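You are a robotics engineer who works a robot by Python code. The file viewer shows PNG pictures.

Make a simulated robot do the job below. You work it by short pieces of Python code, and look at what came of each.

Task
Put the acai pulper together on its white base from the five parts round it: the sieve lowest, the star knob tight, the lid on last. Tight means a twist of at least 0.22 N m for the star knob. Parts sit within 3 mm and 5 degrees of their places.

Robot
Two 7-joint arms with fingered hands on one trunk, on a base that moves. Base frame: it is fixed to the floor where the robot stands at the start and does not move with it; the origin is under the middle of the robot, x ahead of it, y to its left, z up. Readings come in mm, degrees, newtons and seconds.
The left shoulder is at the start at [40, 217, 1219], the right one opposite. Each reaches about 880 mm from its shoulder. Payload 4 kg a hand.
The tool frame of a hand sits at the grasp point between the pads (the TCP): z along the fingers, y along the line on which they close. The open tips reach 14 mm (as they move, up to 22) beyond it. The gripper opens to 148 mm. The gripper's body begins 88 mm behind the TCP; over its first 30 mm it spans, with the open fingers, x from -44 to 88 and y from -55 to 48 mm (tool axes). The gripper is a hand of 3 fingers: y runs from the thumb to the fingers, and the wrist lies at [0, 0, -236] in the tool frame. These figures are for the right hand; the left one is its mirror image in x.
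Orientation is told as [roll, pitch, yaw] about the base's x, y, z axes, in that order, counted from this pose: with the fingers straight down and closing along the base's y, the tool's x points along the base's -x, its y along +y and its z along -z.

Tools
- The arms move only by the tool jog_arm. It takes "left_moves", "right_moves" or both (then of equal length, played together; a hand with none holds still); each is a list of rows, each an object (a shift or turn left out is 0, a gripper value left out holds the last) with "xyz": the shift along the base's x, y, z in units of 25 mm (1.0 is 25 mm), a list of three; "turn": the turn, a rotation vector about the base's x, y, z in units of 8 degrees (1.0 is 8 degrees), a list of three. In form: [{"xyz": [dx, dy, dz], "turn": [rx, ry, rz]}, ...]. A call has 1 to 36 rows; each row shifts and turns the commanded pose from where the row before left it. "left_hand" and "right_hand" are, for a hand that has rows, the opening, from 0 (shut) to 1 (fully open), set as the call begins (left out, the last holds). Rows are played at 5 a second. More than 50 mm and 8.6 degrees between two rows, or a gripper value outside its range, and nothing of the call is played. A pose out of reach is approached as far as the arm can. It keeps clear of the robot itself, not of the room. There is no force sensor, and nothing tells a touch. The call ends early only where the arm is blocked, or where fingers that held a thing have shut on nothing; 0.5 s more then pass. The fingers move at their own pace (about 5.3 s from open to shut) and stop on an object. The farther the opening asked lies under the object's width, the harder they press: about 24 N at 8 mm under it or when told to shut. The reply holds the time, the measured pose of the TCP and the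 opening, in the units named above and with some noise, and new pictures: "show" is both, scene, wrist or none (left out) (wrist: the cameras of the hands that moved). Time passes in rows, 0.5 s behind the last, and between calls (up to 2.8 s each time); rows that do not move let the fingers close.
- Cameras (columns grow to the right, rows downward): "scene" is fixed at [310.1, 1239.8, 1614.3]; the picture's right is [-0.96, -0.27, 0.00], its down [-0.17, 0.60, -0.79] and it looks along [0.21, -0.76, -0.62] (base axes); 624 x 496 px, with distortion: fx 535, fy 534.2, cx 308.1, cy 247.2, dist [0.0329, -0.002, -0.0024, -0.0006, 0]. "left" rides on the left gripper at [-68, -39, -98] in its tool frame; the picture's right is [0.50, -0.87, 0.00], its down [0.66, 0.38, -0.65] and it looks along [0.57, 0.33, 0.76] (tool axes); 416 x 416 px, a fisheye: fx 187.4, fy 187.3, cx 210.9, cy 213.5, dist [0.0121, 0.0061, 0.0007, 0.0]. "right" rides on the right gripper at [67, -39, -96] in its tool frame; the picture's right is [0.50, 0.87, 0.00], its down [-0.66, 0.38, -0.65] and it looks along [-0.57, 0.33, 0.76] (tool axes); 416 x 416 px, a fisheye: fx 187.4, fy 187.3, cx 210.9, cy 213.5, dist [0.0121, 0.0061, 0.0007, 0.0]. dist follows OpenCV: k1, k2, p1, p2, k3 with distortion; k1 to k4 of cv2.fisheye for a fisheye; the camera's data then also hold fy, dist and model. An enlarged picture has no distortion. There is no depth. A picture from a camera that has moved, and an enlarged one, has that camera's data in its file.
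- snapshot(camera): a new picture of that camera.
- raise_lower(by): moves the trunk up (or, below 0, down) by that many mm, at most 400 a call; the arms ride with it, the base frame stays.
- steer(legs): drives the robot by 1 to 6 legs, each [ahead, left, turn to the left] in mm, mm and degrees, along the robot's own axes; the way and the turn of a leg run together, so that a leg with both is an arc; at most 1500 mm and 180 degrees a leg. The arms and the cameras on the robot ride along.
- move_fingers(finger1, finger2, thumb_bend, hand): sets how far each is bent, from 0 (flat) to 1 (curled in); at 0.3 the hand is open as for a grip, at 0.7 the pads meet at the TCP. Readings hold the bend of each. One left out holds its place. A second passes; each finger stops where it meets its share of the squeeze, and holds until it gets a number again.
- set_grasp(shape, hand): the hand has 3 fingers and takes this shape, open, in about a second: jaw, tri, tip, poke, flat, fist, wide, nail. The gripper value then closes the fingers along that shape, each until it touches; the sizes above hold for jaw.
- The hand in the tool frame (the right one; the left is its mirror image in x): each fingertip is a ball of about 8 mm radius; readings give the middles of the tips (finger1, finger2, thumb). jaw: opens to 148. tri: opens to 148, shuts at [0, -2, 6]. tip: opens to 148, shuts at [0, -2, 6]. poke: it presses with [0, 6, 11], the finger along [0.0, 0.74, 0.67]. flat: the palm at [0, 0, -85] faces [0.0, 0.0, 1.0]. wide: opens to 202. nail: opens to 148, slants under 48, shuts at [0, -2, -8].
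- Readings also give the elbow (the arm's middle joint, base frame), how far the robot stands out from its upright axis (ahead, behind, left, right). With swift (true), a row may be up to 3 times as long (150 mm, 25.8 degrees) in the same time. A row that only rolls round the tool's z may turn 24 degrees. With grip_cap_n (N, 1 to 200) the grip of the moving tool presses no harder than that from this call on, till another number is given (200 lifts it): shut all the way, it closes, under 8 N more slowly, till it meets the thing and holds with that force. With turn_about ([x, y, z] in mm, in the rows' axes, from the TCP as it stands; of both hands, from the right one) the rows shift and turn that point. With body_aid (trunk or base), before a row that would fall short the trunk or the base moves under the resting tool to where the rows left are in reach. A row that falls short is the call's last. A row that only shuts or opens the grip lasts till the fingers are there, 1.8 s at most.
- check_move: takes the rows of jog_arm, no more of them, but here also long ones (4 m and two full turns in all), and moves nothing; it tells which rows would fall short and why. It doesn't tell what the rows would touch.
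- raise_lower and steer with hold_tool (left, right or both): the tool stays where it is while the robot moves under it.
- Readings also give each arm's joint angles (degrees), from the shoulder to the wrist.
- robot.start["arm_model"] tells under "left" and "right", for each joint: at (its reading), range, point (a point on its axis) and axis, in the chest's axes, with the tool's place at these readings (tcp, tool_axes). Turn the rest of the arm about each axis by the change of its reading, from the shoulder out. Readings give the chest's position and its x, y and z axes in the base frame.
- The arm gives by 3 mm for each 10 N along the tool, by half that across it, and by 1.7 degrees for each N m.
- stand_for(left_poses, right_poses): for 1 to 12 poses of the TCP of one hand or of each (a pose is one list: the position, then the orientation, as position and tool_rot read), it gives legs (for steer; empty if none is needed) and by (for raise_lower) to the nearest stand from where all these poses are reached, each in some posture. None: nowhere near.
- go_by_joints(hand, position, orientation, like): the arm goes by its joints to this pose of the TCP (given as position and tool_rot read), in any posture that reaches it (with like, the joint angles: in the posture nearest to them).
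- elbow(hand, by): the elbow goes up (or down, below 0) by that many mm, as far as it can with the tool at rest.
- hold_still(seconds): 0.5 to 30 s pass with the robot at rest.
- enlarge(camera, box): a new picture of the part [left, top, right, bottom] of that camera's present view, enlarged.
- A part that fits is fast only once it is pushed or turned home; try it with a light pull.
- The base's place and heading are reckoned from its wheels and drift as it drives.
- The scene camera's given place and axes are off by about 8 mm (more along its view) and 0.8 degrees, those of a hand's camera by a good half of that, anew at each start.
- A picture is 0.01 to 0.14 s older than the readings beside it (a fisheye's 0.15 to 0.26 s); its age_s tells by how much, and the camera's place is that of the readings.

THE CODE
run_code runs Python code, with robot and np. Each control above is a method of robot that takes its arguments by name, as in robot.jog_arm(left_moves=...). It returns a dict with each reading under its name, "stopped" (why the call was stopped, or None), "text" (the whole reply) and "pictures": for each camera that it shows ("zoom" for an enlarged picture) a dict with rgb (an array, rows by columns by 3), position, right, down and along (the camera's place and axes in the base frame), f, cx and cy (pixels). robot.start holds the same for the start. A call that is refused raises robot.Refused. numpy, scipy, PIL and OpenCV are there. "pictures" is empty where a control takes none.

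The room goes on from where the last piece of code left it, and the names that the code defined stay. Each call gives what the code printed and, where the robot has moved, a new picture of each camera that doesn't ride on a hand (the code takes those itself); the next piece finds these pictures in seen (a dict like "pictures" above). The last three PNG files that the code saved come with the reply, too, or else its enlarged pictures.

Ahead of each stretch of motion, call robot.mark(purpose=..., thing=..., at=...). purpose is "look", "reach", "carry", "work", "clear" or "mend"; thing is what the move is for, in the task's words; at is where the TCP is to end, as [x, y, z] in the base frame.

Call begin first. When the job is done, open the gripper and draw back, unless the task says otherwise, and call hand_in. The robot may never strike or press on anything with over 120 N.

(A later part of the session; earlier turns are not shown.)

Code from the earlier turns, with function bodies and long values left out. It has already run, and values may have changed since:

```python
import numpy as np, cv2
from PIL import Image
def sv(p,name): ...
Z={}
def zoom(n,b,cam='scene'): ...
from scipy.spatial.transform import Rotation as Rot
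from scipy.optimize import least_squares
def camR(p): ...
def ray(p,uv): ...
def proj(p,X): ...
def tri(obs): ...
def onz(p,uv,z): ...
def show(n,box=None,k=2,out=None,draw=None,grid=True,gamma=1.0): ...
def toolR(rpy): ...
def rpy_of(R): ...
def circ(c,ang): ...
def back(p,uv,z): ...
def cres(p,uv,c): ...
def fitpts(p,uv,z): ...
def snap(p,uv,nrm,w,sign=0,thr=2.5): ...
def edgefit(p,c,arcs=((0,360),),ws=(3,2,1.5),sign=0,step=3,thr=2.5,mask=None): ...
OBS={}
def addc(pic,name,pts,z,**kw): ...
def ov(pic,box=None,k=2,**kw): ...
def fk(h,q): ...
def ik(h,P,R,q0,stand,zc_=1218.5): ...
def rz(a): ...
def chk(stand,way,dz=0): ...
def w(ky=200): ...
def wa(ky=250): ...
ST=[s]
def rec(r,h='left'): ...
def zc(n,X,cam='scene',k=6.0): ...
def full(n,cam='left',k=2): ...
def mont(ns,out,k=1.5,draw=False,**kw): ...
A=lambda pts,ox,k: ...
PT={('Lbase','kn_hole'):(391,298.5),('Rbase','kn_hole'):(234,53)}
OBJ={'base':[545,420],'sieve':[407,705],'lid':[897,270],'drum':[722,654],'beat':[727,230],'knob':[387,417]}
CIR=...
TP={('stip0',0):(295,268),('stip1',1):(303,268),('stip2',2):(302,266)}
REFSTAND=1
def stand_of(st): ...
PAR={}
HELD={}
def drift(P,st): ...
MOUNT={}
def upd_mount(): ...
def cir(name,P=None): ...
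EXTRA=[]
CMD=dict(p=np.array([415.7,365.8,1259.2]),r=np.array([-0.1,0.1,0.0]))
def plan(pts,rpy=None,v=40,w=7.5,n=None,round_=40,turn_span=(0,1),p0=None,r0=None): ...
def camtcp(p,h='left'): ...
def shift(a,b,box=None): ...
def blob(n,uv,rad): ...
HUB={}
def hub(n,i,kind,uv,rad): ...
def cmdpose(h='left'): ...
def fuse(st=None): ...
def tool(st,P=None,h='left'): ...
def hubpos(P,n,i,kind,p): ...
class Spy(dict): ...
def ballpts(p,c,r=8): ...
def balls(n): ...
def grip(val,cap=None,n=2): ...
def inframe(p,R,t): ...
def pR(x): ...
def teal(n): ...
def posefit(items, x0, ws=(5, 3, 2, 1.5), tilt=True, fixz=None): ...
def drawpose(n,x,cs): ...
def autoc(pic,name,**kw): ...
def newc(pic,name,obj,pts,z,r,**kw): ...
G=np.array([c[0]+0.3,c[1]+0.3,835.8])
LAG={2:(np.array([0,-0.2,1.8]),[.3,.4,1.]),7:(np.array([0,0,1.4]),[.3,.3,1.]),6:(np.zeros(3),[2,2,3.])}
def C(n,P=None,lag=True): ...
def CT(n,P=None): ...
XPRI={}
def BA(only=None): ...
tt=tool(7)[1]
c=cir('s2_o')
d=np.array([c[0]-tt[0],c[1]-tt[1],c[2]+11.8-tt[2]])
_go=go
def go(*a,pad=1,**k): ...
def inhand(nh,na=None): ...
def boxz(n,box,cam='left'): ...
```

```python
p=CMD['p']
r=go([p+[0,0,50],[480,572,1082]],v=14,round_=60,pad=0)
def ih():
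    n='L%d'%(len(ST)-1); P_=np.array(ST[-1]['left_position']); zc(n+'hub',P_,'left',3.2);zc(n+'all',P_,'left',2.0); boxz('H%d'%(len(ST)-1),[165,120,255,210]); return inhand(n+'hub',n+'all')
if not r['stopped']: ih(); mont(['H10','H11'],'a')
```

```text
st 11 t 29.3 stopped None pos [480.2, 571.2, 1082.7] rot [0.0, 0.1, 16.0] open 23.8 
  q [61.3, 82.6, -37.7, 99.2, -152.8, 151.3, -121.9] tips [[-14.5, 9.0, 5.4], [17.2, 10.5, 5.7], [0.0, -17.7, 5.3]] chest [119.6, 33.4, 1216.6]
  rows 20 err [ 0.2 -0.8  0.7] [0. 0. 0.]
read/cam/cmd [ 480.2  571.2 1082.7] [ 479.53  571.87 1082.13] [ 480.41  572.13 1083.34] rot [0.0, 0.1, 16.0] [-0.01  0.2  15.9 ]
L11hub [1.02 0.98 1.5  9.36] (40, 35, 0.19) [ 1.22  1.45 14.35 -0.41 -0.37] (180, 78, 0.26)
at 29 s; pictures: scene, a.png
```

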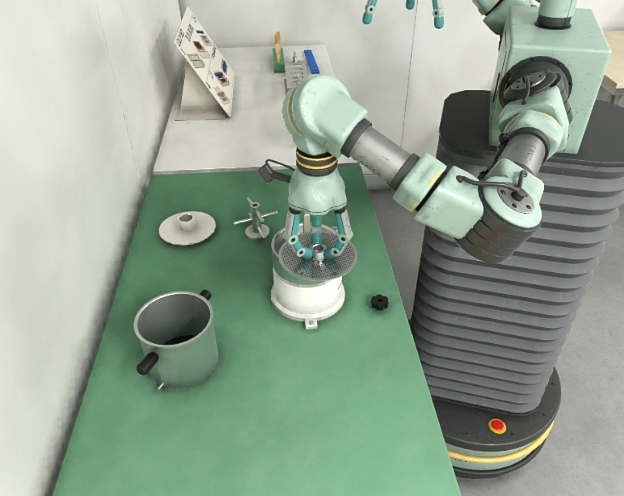

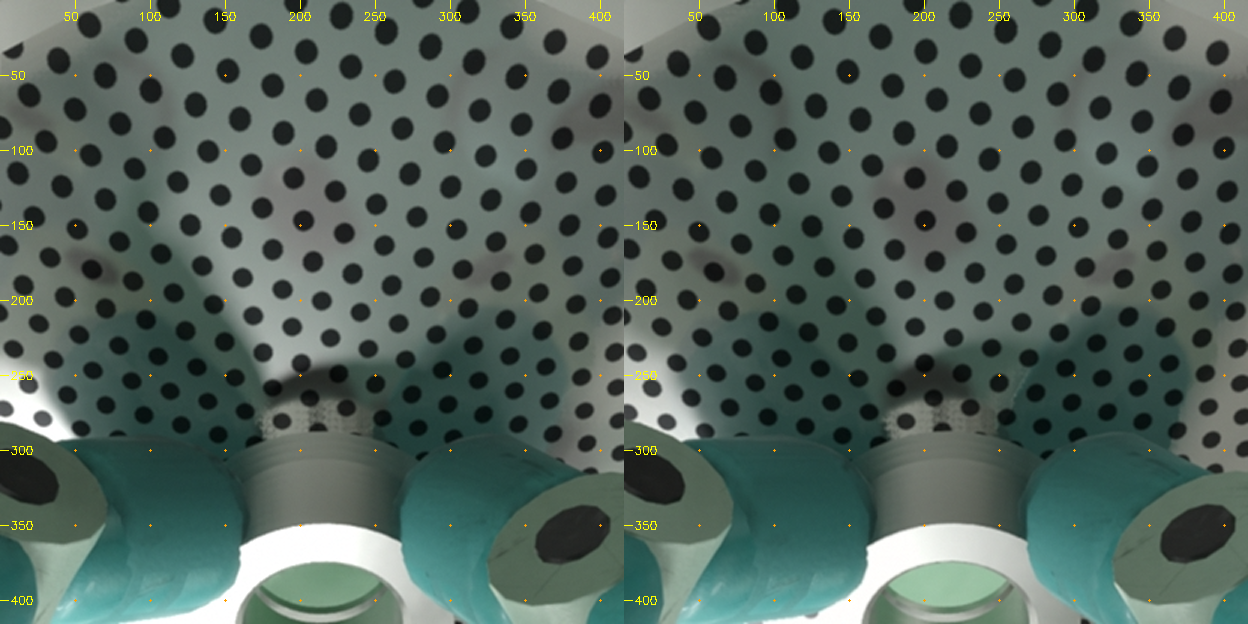

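```python
B=cir('tip')[:3]
zc('L11tip',B-[0,0,8],'left',8); zc('L11rim',cir('rim_o')[:3],'left',3.5)
off=rz(16)@[-1.05,1.4,-17.7]; T=B+[0,0,8]-off; print(T)
CMD['p']=cmdpose()
r=go([T+[0,0,6],T],v=14,round_=10,pad=1)
st=len(ST)-1
if not r['stopped']:
    ih(); zc('L12rim',np.r_[B[:2]+rz(-14)[:2,0]*60,963],'left',3); zc('S12',B-[0,0,25],'scene',5.5); zc('R12',B-[0,0,20],'right',5)
    Rt,tt=tool(st); x=np.r_[tt+Rt@[1.05,1.4,14.7],0,0]; print(x)
    rim=circ(cir('rim_o'),np.arange(0,360,5))
    show('S12',draw=[proj(C('S12'),rim)]+drawpose('S12',x,[(0,64.9),(13.3,9.35)]))
    Image.fromarray(np.hstack([show(n,None,2,draw=[proj(C(n),rim)]+drawpose(n,x,[(0,64.9)]),out='a') for n in('L12rim','R12')])).save('a.png')
    Image.fromarray(np.hstack([show(n,None,2,draw=[proj(C(n),rim),proj(C(n),circ(cir('tip'),np.arange(0,360,30)))],out='b') for n in('L11rim','L11tip')])).save('b.png')
```

```text
[ 542.09  417.13 1074.77]
st 12 t 33.4 stopped None pos [540.7, 417.1, 1073.6] rot [0.0, 0.1, 16.0] open 23.8 
  q [87.8, 67.1, -68.9, 109.2, -137.5, 138.7, -84.1] tips [[-15.3, 8.4, 4.7], [17.2, 10.5, 5.7], [0.2, -18.4, 4.7]] chest [120.7, 32.8, 1216.9]
  rows 17 err [-1.39 -0.03 -1.17] [0. 0. 0.]
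read/cam/cmd [ 540.7  417.1 1073.6] [ 539.28  417.37 1072.9 ] [ 541.35  416.91 1074.16] rot [0.0, 0.1, 16.0] [ 0.07  0.13 15.96]
L12hub [0.82 0.78 1.5  9.43] (40, 17, 0.19) [ 1.06  1.4  14.6  -0.57 -0.13] (180, 66, 0.34)
[ 539.09  418.16 1058.92    0.      0.  ]
at 33 s; pictures: scene, S12.png, a.png, b.png
```

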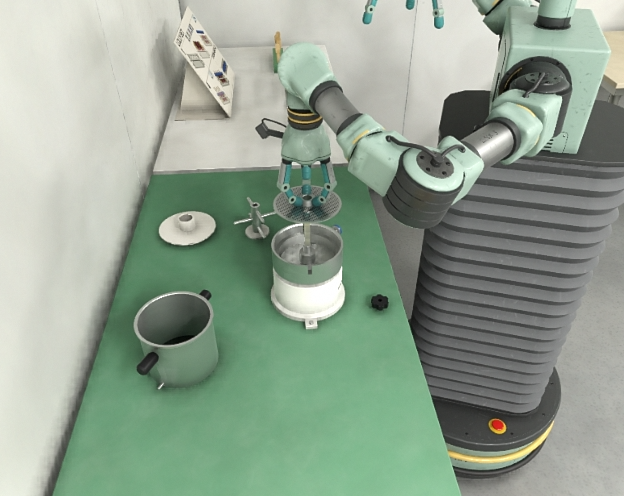

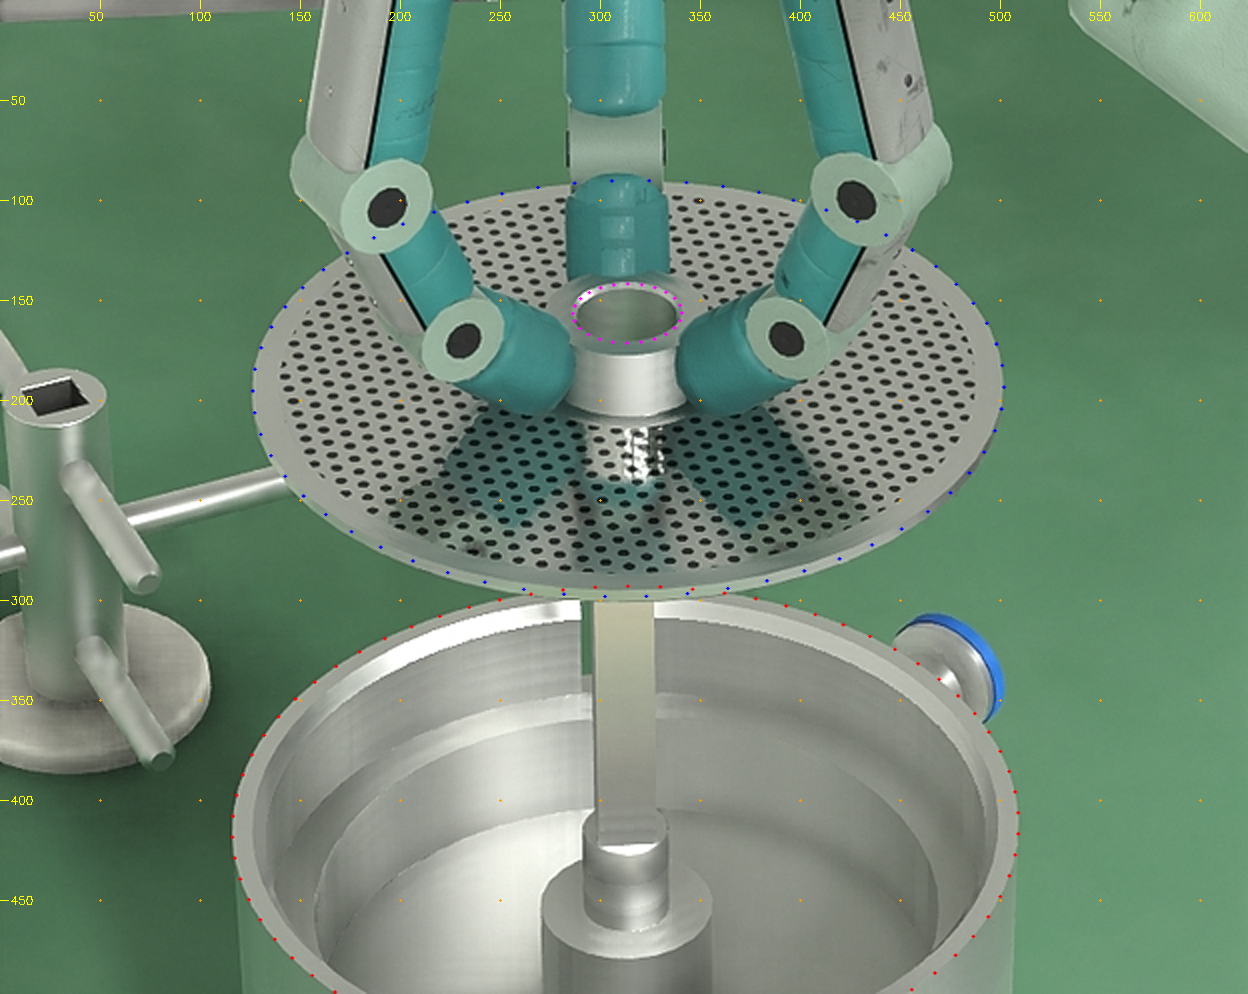

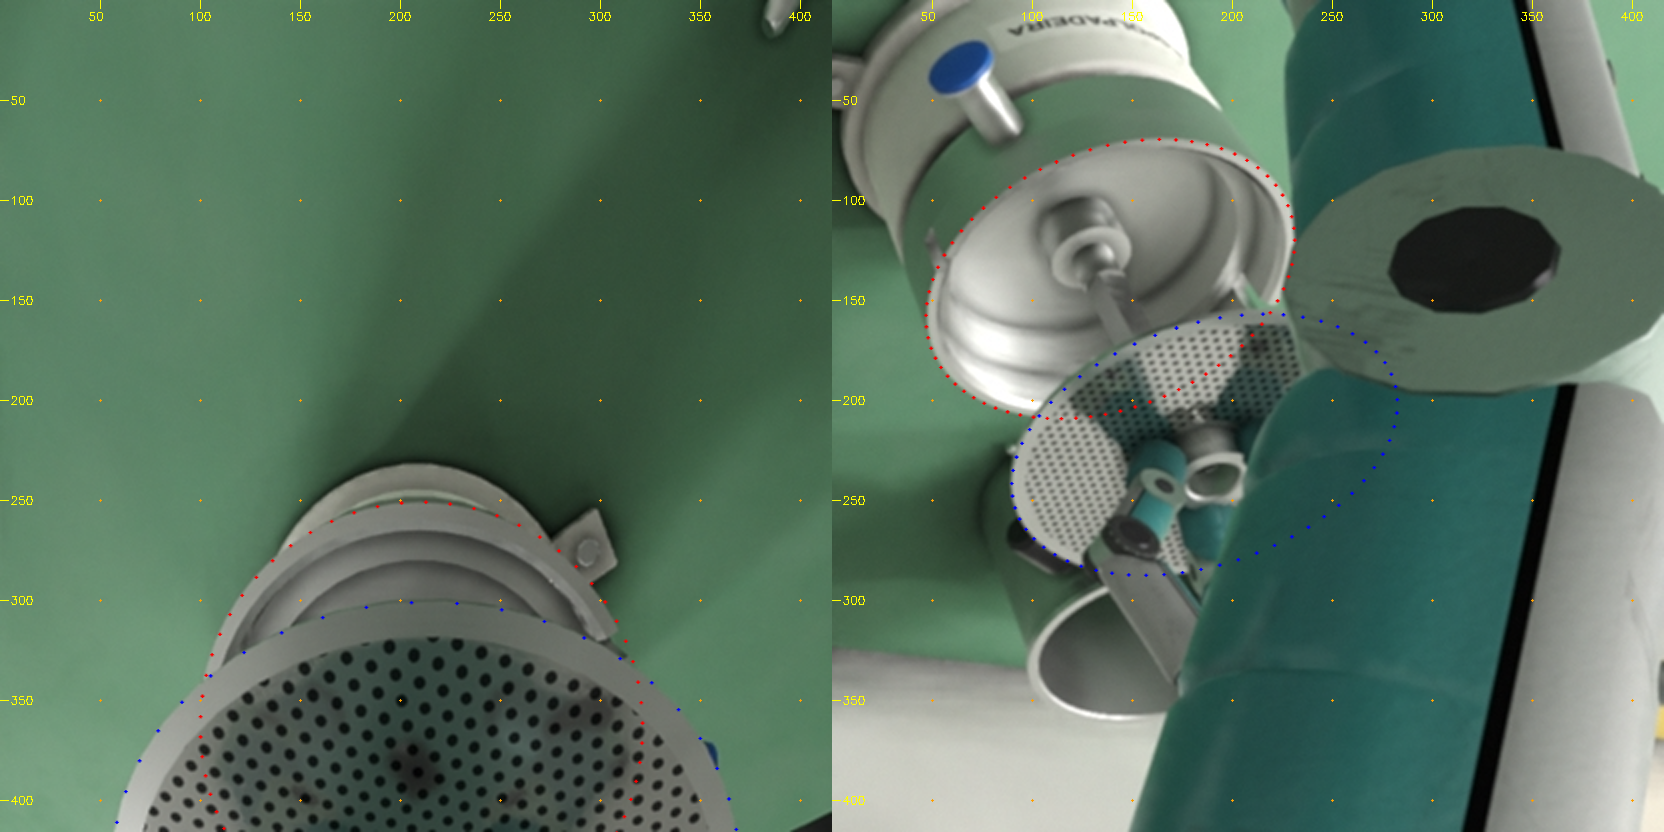

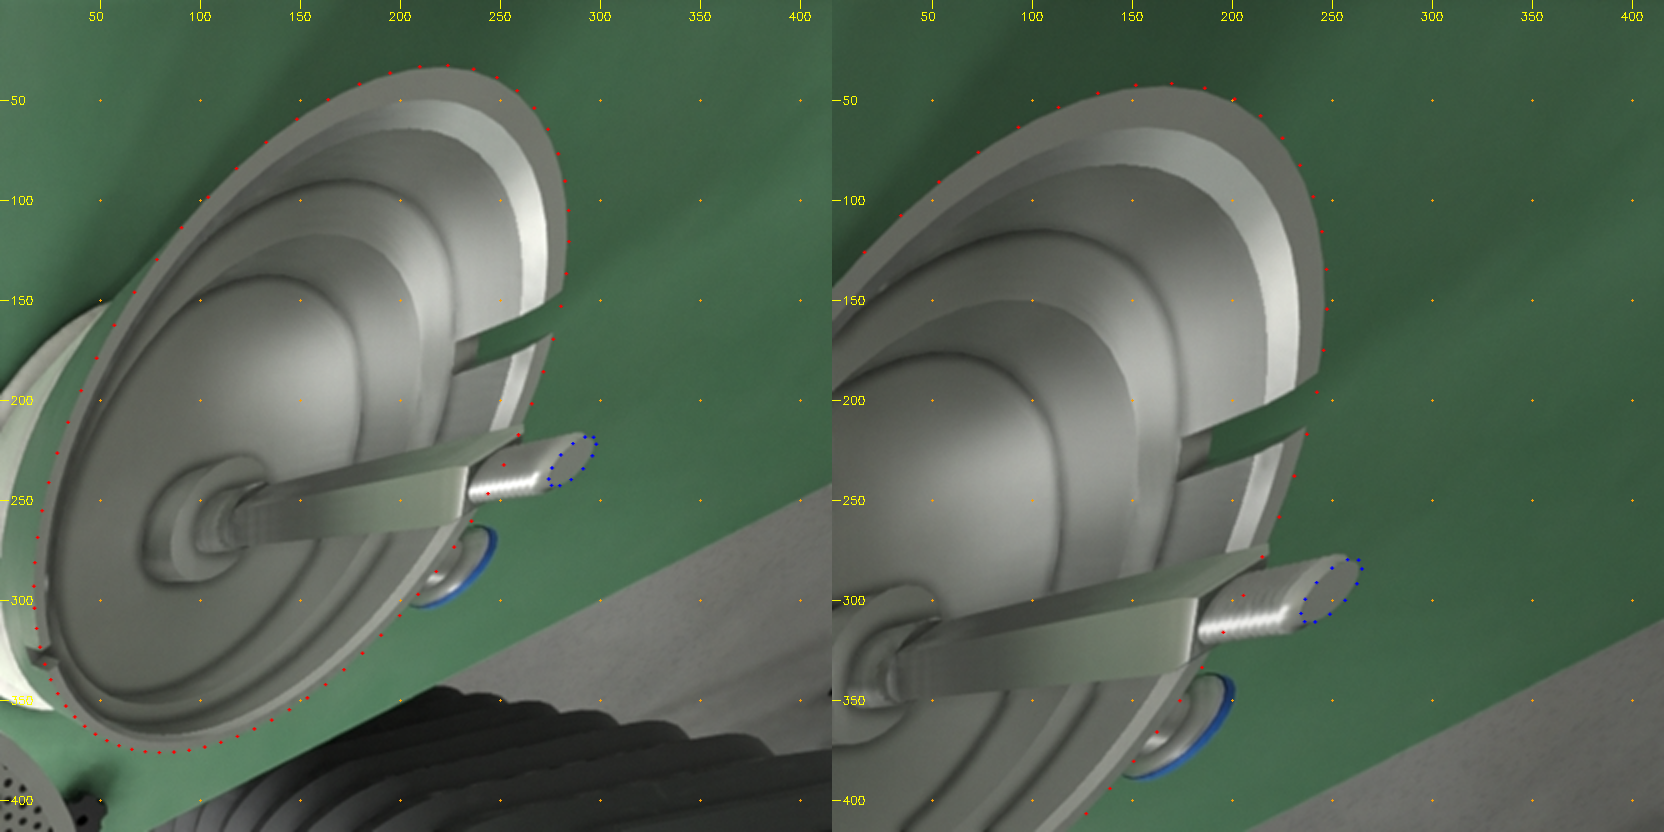

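```python
LAG[11]=(np.array([0,0.2,-0.4]),[.4,.6,.7])
autoc('L11rim','rim_o',sign=-1,ws=(3,2,1.5),arcs=((-110,40),(120,200)),step=2)
autoc('L11tip','tip',ws=(2,1.5),step=8)
autoc('L12rim','rim_o',sign=-1,ws=(2,1.5),arcs=((-68,55),),step=2)
autoc('S12','rim_o',ws=(2,1.5),arcs=((-60,40),(165,225)),step=2)
OBJ['hs']=[1.05,1.4];HELD['hs']=5;CIR['hs_hole']=['hs',1.4,9.35]
def autoh(pic,name,**kw):
    c,e,q=edgefit(CT(pic),cir(name),**kw); OBS[(pic,name)]=e; print(pic,name,c,q)
autoh('L10hub','hs_hole',sign=1,ws=(2,1.5),arcs=((130,290),),step=4)
hub('S12',0,'d',(232,171),16);hub('S12',1,'d',(394,170),16);hub('S12',0,'p',(193,104),19);hub('S12',1,'p',(428,100),19)
SD=BA(only=['base','hs','tip','boss','rim',', 12']); Rt,tt=tool(12); print(tt, tt+Rt@cir('hs_hole')[:3])
x=posefit([('L12all',0,64.9,-1,[(-80,-50),(20,50),(95,150),(180,240)]),('L12hub',13.3,9.35,1,[(-90,60)]),('S12',0,64.9,0,[(200,245),(330,380)]),('S12',-3,64.9,0,[(30,90),(125,180)])],np.r_[tt+Rt@[1.05,1.4,14.7],0,0],ws=(2,1.5))
print('sieve - axis',x[:2]-cir('tip')[:2])
show('S12',[110,80,520,320],3,draw=drawpose('S12',x,[(0,64.9),(13.3,9.35),(-3,64.9)]))
```

```text
L11rim rim_o [540.61 418.52 963.21  71.81] (115, 76, 0.22)
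L11tip tip [ 540.66  418.41 1049.07    2.99] (45, 40, 0.14)
L12rim rim_o [540.63 418.81 963.21  71.95] (62, 49, 0.27)
S12 rim_o [540.7  418.21 963.21  71.89] (80, 80, 0.12)
L10hub hs_hole [0.91 1.27 1.4  9.37] (40, 37, 0.09)
S12 0 d [231.49 170.04] [-0.51 -0.96]
S12 1 d [392.66 169.13] [-1.34 -0.87]
S12 0 p [193.36 103.49] [ 0.36 -0.51]
S12 1 p [427.62  99.88] [-0.38 -0.12]
big: [(('Rd2', 'dr_o'), 12)]
('c', 'boss') [942.18  15.93] +- [0.91 0.07]
('c', 'hs_hole') [1.51 9.38] +- [6.03 0.6 ]
('c', 'rim_o') [963.28  71.88] +- [0.9  0.11]
('c', 'tip') [1049.11    3.08] +- [0.86 0.05]
('cam', 'left') [-0.21  1.89  4.09  0.54  0.11  0.14] +- [0.3  0.33 0.83 0.06 0.05 0.09]
('cam', 'right') [ 9.76 -0.95 -8.55 -0.22  0.21  0.32] +- [1.02 1.25 1.25 0.08 0.08 0.12]
('cam', 'scene') [-1.68 -5.11  5.29  0.11 -0.54 -0.22] +- [1.05 0.96 1.22 0.05 0.03 0.08]
('hub', 'd', 12) [35.9  -8.38] +- [0.4  1.07]
('hub', 'p', 12) [ 49.47 -39.64] +- [0.42 1.08]
('o', 'base') [540.62 418.35] +- [0.4  0.45]
('o', 'hs') [1.1  1.31] +- [4.36 2.44]
('st', 'left', 12) [ 0.09 -0.32 -0.02 -0.02  0.02 -0.  ] +- [0.34 0.38 0.47 0.08 0.07 0.08]
[ 540.61  416.79 1073.6 ] [ 539.18  417.74 1072.09]
pose [ 539.15  417.84 1059.      0.47   -0.03] [(17, -0.09, 0.21), (16, 0.02, 0.34), (21, 0.02, 0.07), (3, -0.72, 0.72)]
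sieve - axis [-1.46 -0.51]
at 33 s; pictures: S12.png
```

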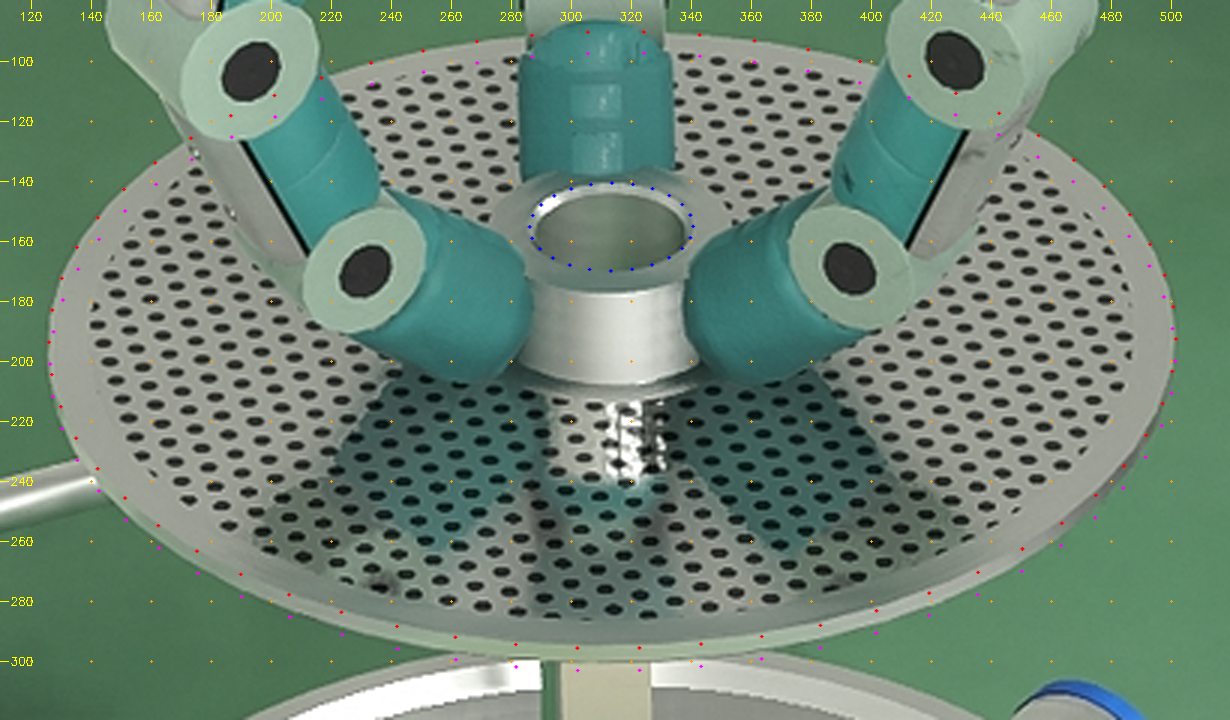

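```python
p=CMD['p']+[1.45,0.5,0]
r=go([p-[0,0,5],p-[0,0,27]],[-0.3,0.1,16],v=6,round_=4,pad=1)
st=len(ST)-1; Rt,tt=tool(st)
zc('L13hub',tt,'left',5); zc('S13',tt-[0,0,5]); 
x=np.r_[tt+Rt@[1.05,1.4,14.7],0,0]; print(x)
tipc=circ(cir('tip'),np.arange(0,360,30))
show('L13hub',None,2,draw=[proj(C('L13hub'),tipc)]+drawpose('L13hub',x,[(13.3,9.35)])); show('S13',[210,150,420,330],5,draw=[proj(C('S13'),tipc)]+drawpose('S13',x,[(13.3,9.35)]))
```

```text
st 13 t 35.9 stopped None pos [542.5, 417.2, 1046.9] rot [-0.4, 0.1, 15.9] open 23.6 
  q [82.7, 67.7, -67.4, 109.7, -136.3, 133.5, -81.3] tips [[-15.3, 8.4, 4.7], [17.2, 10.5, 5.7], [0.2, -18.4, 4.7]] chest [120.6, 32.8, 1216.9]
  rows 9 err [-1.04 -0.43 -0.87] [-0.1  0.  -0.1]
read/cam/cmd [ 542.5  417.2 1046.9] [ 543.22  416.43 1047.44] [ 542.84  417.53 1046.99] rot [-0.4, 0.1, 15.9] [-0.58  0.19 15.84]
[ 541.5   418.02 1032.41    0.      0.  ]
at 36 s; pictures: scene, L13hub.png, S13.png
```

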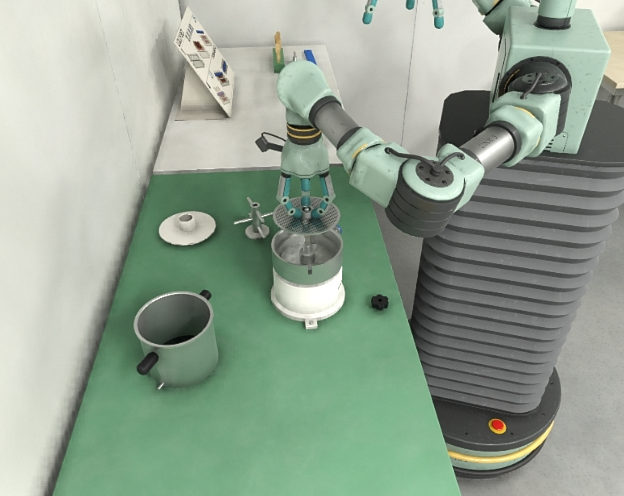

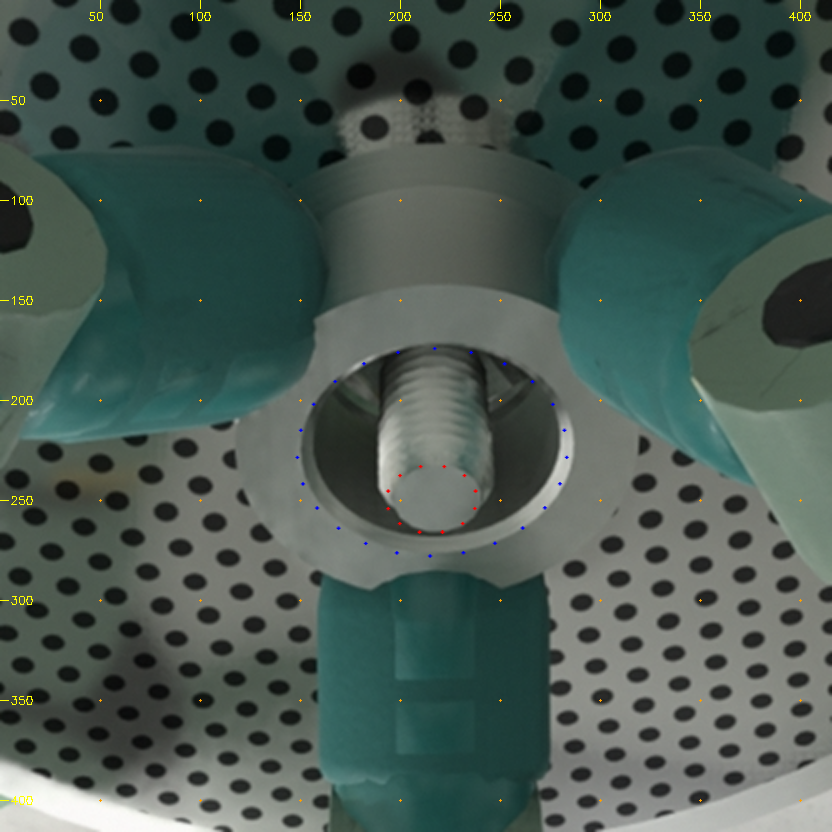

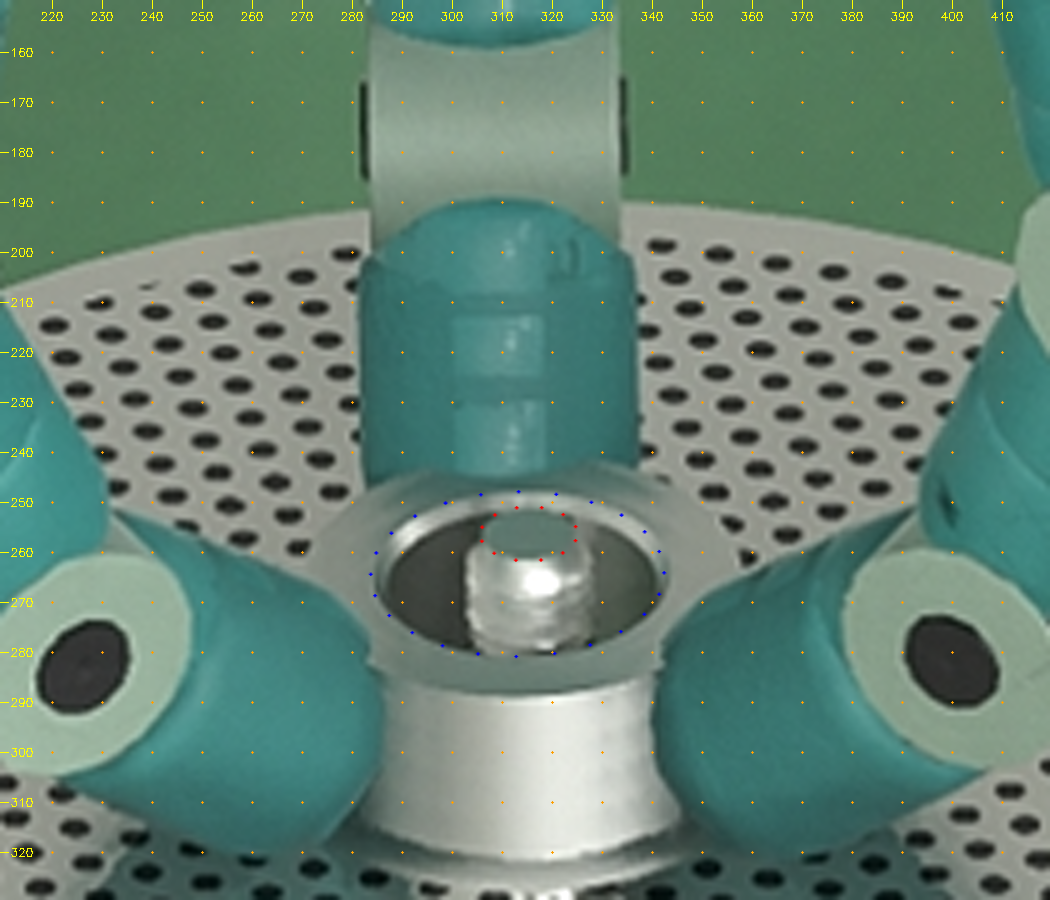

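```python
CMD['p']=cmdpose(); p=CMD['p']+[-0.4,0,0]
r=go([[p[0],p[1],1035],[p[0],p[1],964.8]],[-0.1,0.1,16],v=8,round_=5,pad=1)
st=len(ST)-1; Rt,tt=tool(st)
zc('S14',B-[0,0,55],'scene',5); full('l14'); ih()
show('S14')
```

```text
st 14 t 39.6 stopped None pos [541.6, 417.0, 964.3] rot [-0.3, 0.1, 16.1] open 23.4 
  q [69.1, 68.4, -66.1, 111.5, -135.9, 119.0, -73.1] tips [[-15.3, 8.4, 4.7], [17.2, 10.5, 5.7], [0.2, -18.4, 4.7]] chest [120.9, 32.9, 1216.9]
  rows 15 err [-0.84 -0.53 -0.5 ] [-0.2  0.   0.1]
read/cam/cmd [541.6 417.  964.3] [540.92 417.61 964.71] [542.43 417.52 964.74] rot [-0.3, 0.1, 16.1] [-0.21  0.12 15.96]
L14hub [0.45 0.59 1.5  9.22] (40, 36, 0.22) [ 0.91  1.2  14.82 -0.94 -0.34] (180, 99, 0.43)
at 40 s; pictures: scene, l14.png, S14.png
```

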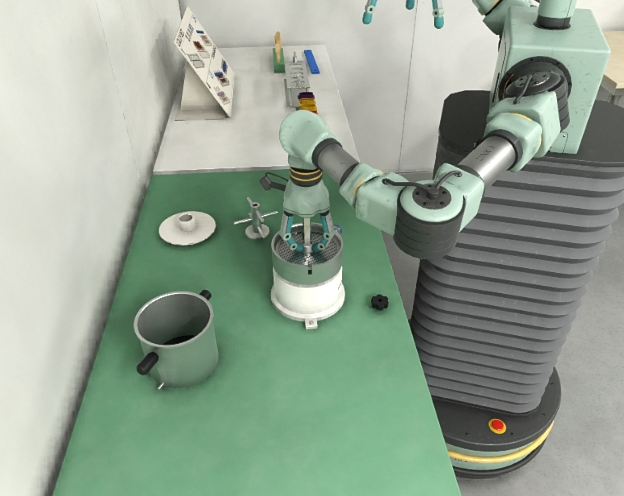

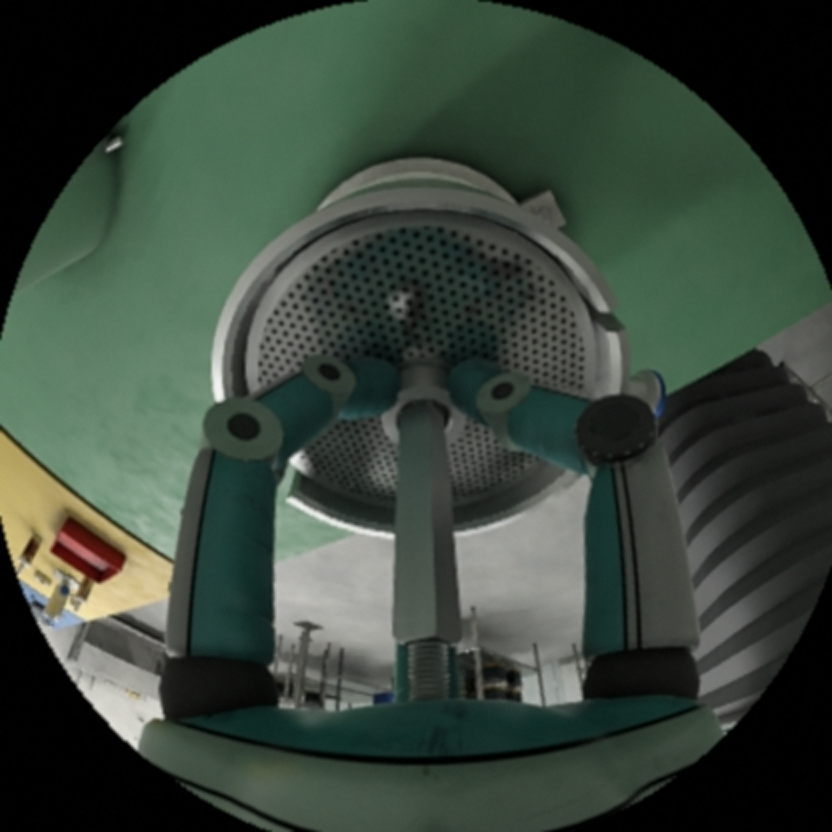

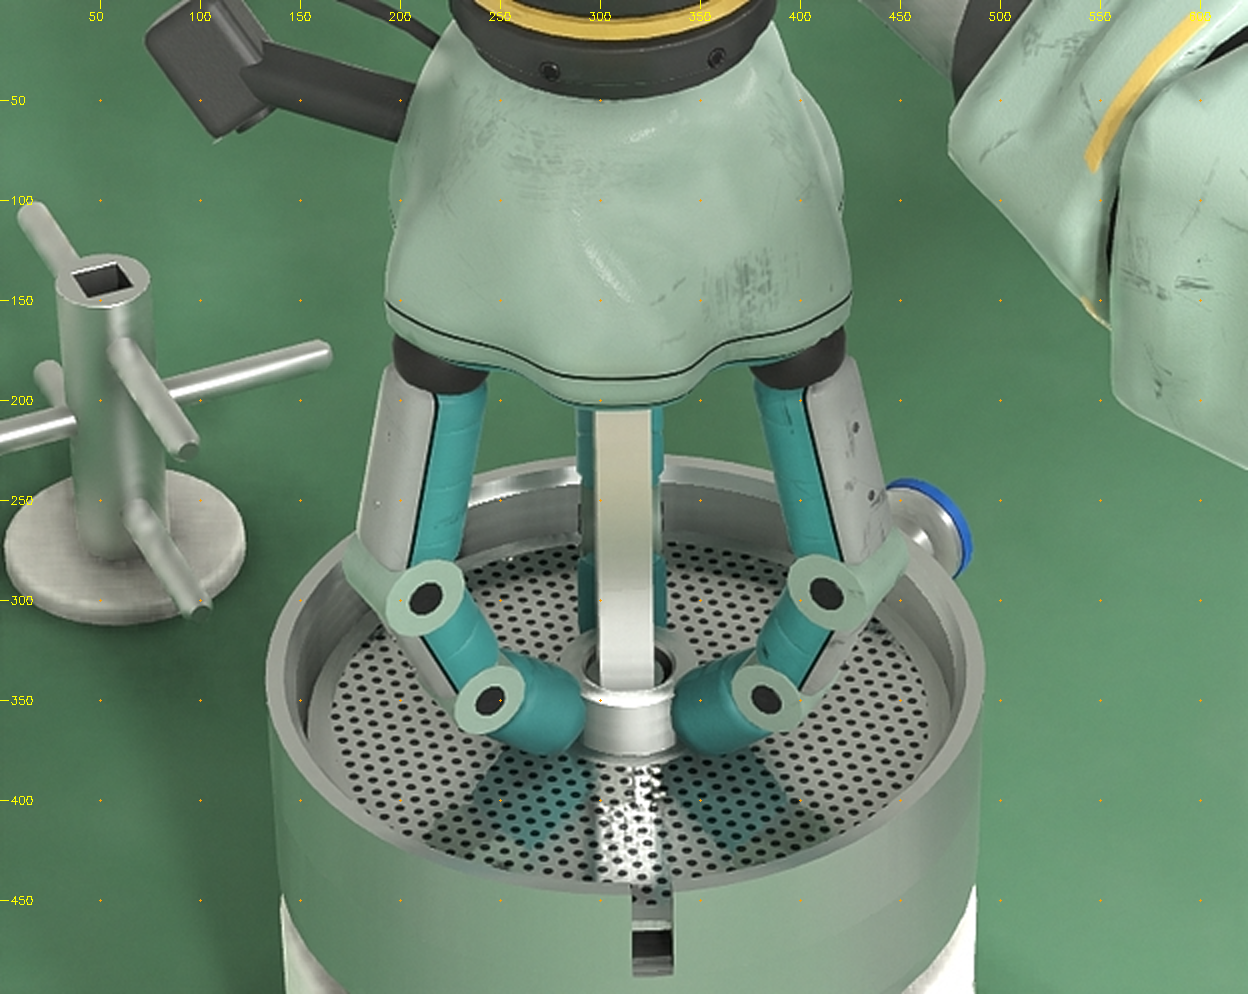

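```python
zc('L14sh',B-[0,0,25],'left',5)
robot.mark(purpose='clear',thing='sieve',at=[542,417,1075])
grip(0.28,n=2)
zc('S15',B-[0,0,95],'scene',6); zc('L15all',CMD['p'],'left',1.8)
x=np.r_[B[:2],944.2,0,0]
show('S15',draw=drawpose('S15',x,[(0,64.9),(13.05,14)]))
show('L14sh',None,2.5)
# beater rods
for nm,a,b in [('up+',(362.5,286),((1119-624)/1.5,348/1.5)),('up-',(269,146),((734-624)/1.5,399/1.5)),('mid-',(445,227),((891-624)/1.5,168/1.5)),('mid+',(187,293),((955-624)/1.5,460/1.5)),('low+',(370,383),((1110-624)/1.5,250/1.5)),('low-',(279,240),((744-624)/1.5,301/1.5))]:
    X,e=tri([(C('sbeat'),a),(C('R1beat'),b)]); d=X-cir('bt_top')[:3]; print(nm,X,e,d,np.hypot(*d[:2]).round(1),np.degrees(np.arctan2(d[1],d[0])).round(1))
print(cir('bt_top'),cir('bt_st'))
q=back(C('sbeat'),[(292,180),(320.5,173.3),(330.5,187.5),(302.5,195)],cir('bt_top')[2])-cir('bt_top')[:3]; print(q,np.hypot(q[:,0],q[:,1]),np.degrees(np.arctan2(q[:,1],q[:,0])))
```

```text
st 15 t 40.9 stopped None pos [541.2, 417.2, 964.1] rot [-0.3, 0.1, 16.1] open 42.2 
  q [69.1, 68.4, -66.1, 111.4, -135.9, 119.0, -73.1] tips [[-24.3, 13.6, 5.5], [25.3, 14.4, 4.4], [0.2, -29.6, 5.2]] chest [120.4, 32.7, 1216.9]
up+ [687.83 273.49 889.29] [0.28 0.28] [-36.09  44.39 -12.93] 57.2 129.1
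up- [760.32 185.13 887.91] [0.84 0.84] [ 36.39 -43.96 -14.3 ] 57.1 -50.4
mid- [680.41 193.3  865.17] [0.15 0.15] [-43.52 -35.79 -37.04] 56.3 -140.6
mid+ [767.42 264.42 865.08] [0.06 0.06] [ 43.5   35.33 -37.13] 56.0 39.1
low+ [687.61 273.63 841.46] [0.2 0.2] [-36.31  44.54 -60.76] 57.5 129.2
low- [759.92 185.21 840.32] [1.04 1.04] [ 36.   -43.88 -61.9 ] 56.8 -50.6
[723.93 229.09 902.21  11.44] [723.93 229.09 820.66  29.87]
[[ 8.75 -1.26  0.  ]
 [-0.79 -8.79  0.  ]
 [-8.2  -0.01  0.  ]
 [ 0.91  7.94  0.  ]] [8.84 8.82 8.2  7.99] [  -8.23  -95.14 -179.95   83.49]
at 41 s; pictures: scene, S15.png, L14sh.png
```

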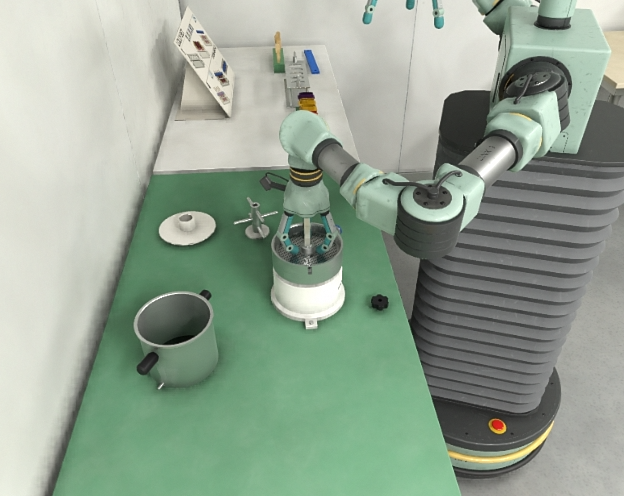

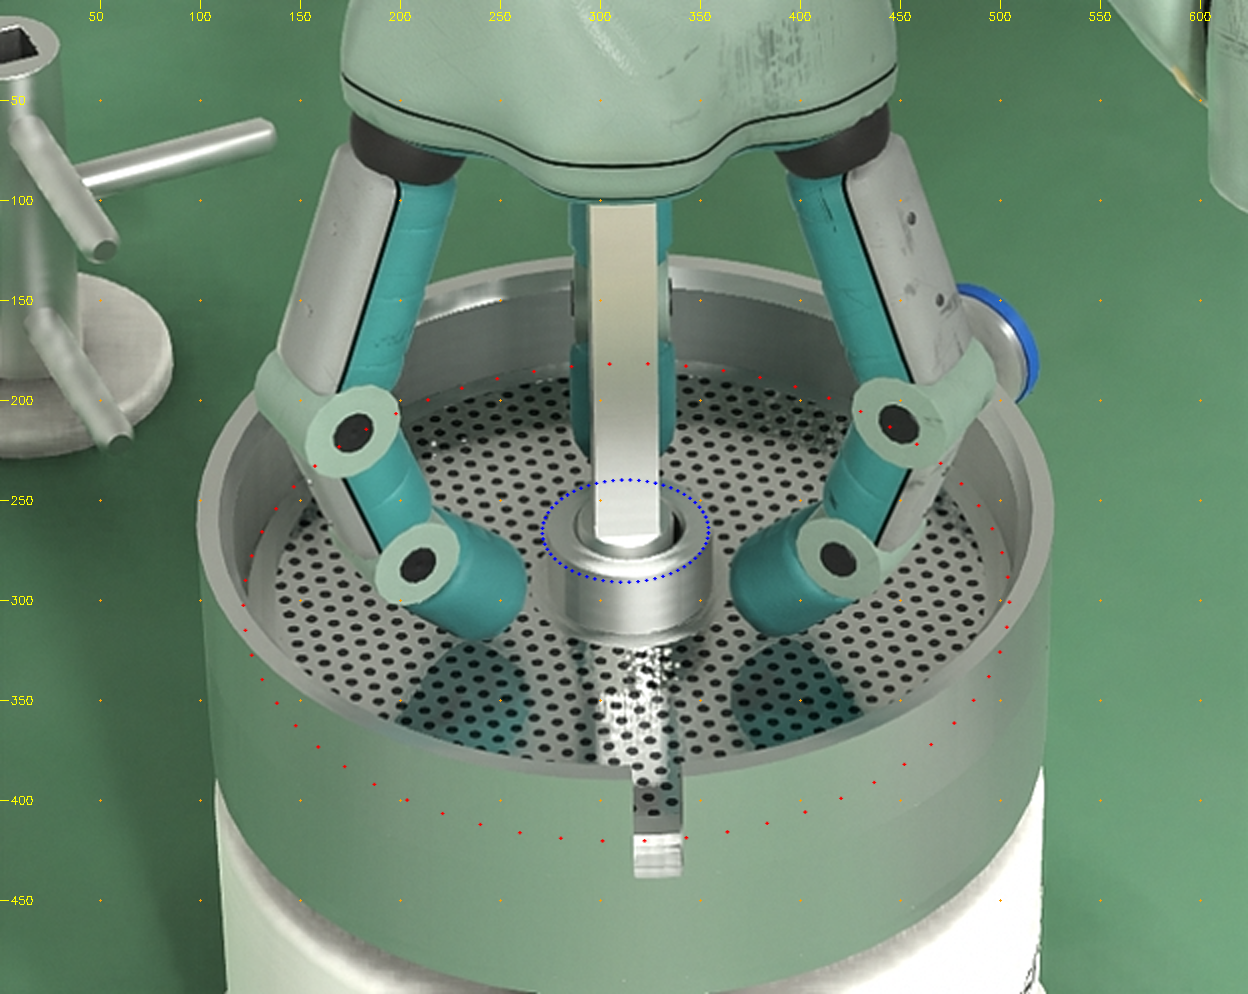

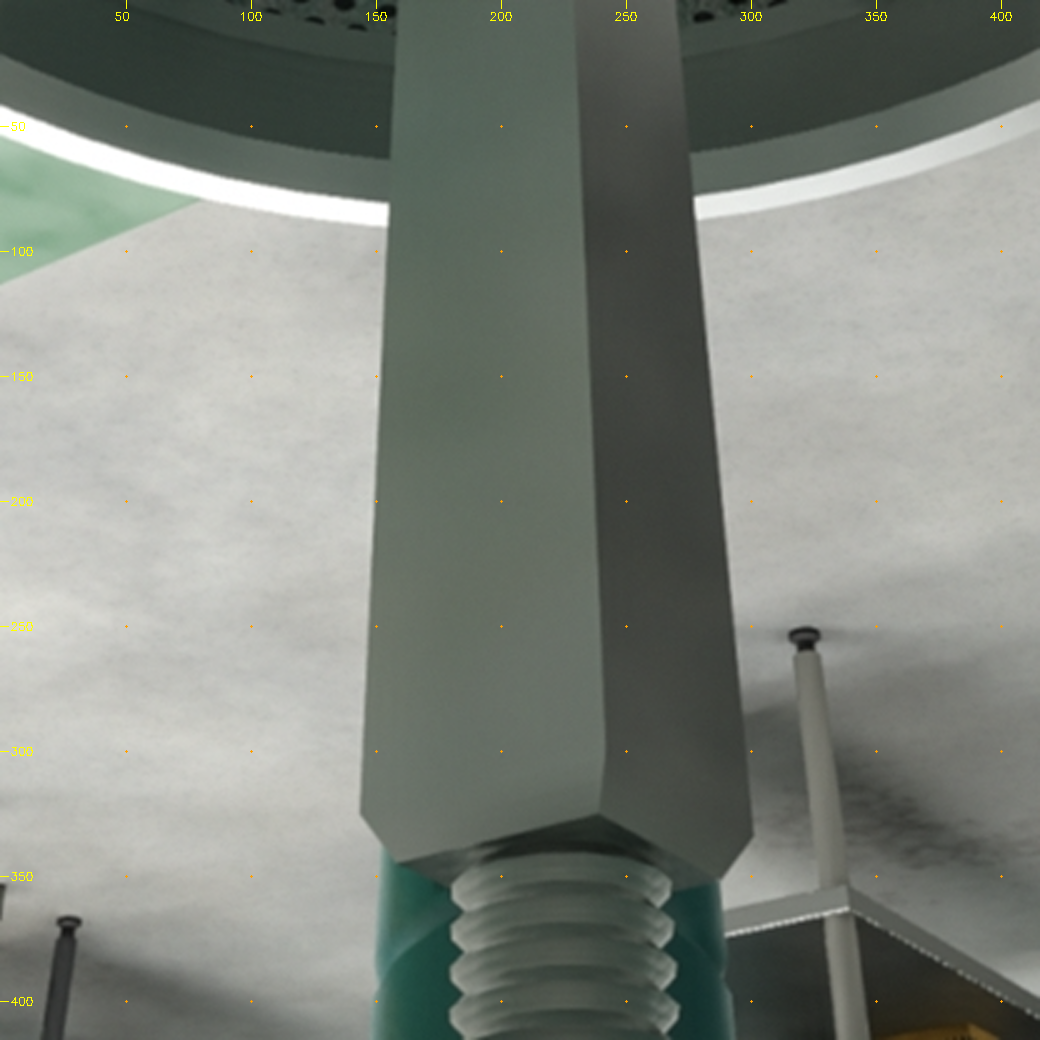

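```python
p=C('L14sh'); o=p['position']; 
az=[]
for e in [[(158.5,3),(151,160),(143.8,320)],[(229.7,3),(236,160),(241.8,295)],[(270.3,3),(284.5,160),(300,330)]]:
    q=snap(p,np.array(e,float)+[[0,12],[0,0],[0,-8]],np.array([[1,0.]]*3),3,0,0.5)
    a=[np.arctan2(*ray(p,uv)[1][1::-1]) for uv in q]; print(q.tolist(),np.degrees(a)); az.append(np.mean(a))
def f(x):
    c=x[:2]; r=[]
    for a,k in zip(az,(45,-45,-135)):
        v=c+x[3]/np.sqrt(2)*rz(x[2]+k)[:2,0]-o[:2]; r.append((np.arctan2(v[1],v[0])-a)*2000)
    return np.r_[r,(c-B[:2])/1]
print(least_squares(f,[*B[:2],19,10.5]).x)
for uv,k,rr in [((143.8,325),64,7.6),((300.5,334),-116,7.6),((159.5,344),64,6.2),((288,351),-116,6.2)]:
    oo,d=ray(p,uv); v=B[:2]+rr*rz(k)[:2,0]-oo[:2]; print(oo[2]+d[2]*np.linalg.norm(v)/np.linalg.norm(d[:2]))
# notches
for n,uv in [('bowl',(309.5,383)),('bowl',(334,382)),('bowl',(281,122)),('L11rim',(280.5,146)),('L11rim',(276,166)),('L11tip',(243,186)),('L11tip',(238,213))]:
    d=back(C(n),uv,cir('rim_o')[2])[0]-B; print(n,np.hypot(*d[:2]),np.degrees(np.arctan2(d[1],d[0])))
oo,d=ray(C('bowl'),(306.5,267)); print('round top z',oo[2]+d[2]*(np.linalg.norm(B[:2]-oo[:2])-7.9)/np.linalg.norm(d[:2]))
x=posefit([('L15all',0,64.9,-1,None),('S15',13.05,14,0,[(-40,60),(150,250)])],np.r_[B[:2],944.2,0,0],ws=(3,2,1.5))
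show('L15all',None,2.5,draw=drawpose('L15all',x,[(0,64.9),(13.05,14)]))
BT=cir('bt_top')[:3]
for yaw in (9.3,39.3,-20.7):
    rows,_,_=plan([[541,418,1085],BT+[-20,20,130],BT+[0,0,45],BT],[0,0,yaw]); print(yaw,len(rows),robot.check_move(left_moves=rows)['text'].split('\n')[0])
```

```text
[[158.41889864928325, 15.0], [151.43381680687213, 160.0], [143.64804331385966, 312.0]] [161.75 161.74 161.7 ]
[[229.5221607052804, 15.0], [235.58150300005812, 160.0], [241.46598584349883, 287.0]] [168.48 168.48 168.52]
[[271.42935474734224, 15.0], [284.519889907777, 160.0], [300.37884066369026, 322.0]] [172.43 172.38 172.42]
[540.74 418.42  19.65  10.72]
1033.590913774172
1033.5444321297252
1035.0602750640992
1035.0247690097885
bowl 71.83650151867303 106.2758204941226
bowl 71.98803623421468 112.49261278960788
bowl 71.53720367926184 -67.5055914759944
L11rim 71.77500717104745 -67.79082982524432
L11rim 71.62880887993 -73.84347963105516
L11tip 71.8803537364072 -67.60162959332544
L11tip 72.13553273939145 -74.15231058411172
round top z 960.0093549447034
read/cam/cmd [541.2 417.2 964.1] [540.55 417.81 964.46] [542.36 417.94 964.07] rot [-0.3, 0.1, 16.1] [-0.19  0.16 15.96]
pose [540.05 418.42 945.61   0.16  -0.44] [(52, -0.14, 0.17), (37, -0.02, 0.42)]
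9.3 15 every row is in reach
39.3 15 every row is in reach
-20.7 15 every row is in reach
at 41 s; pictures: scene, L15all.png
```

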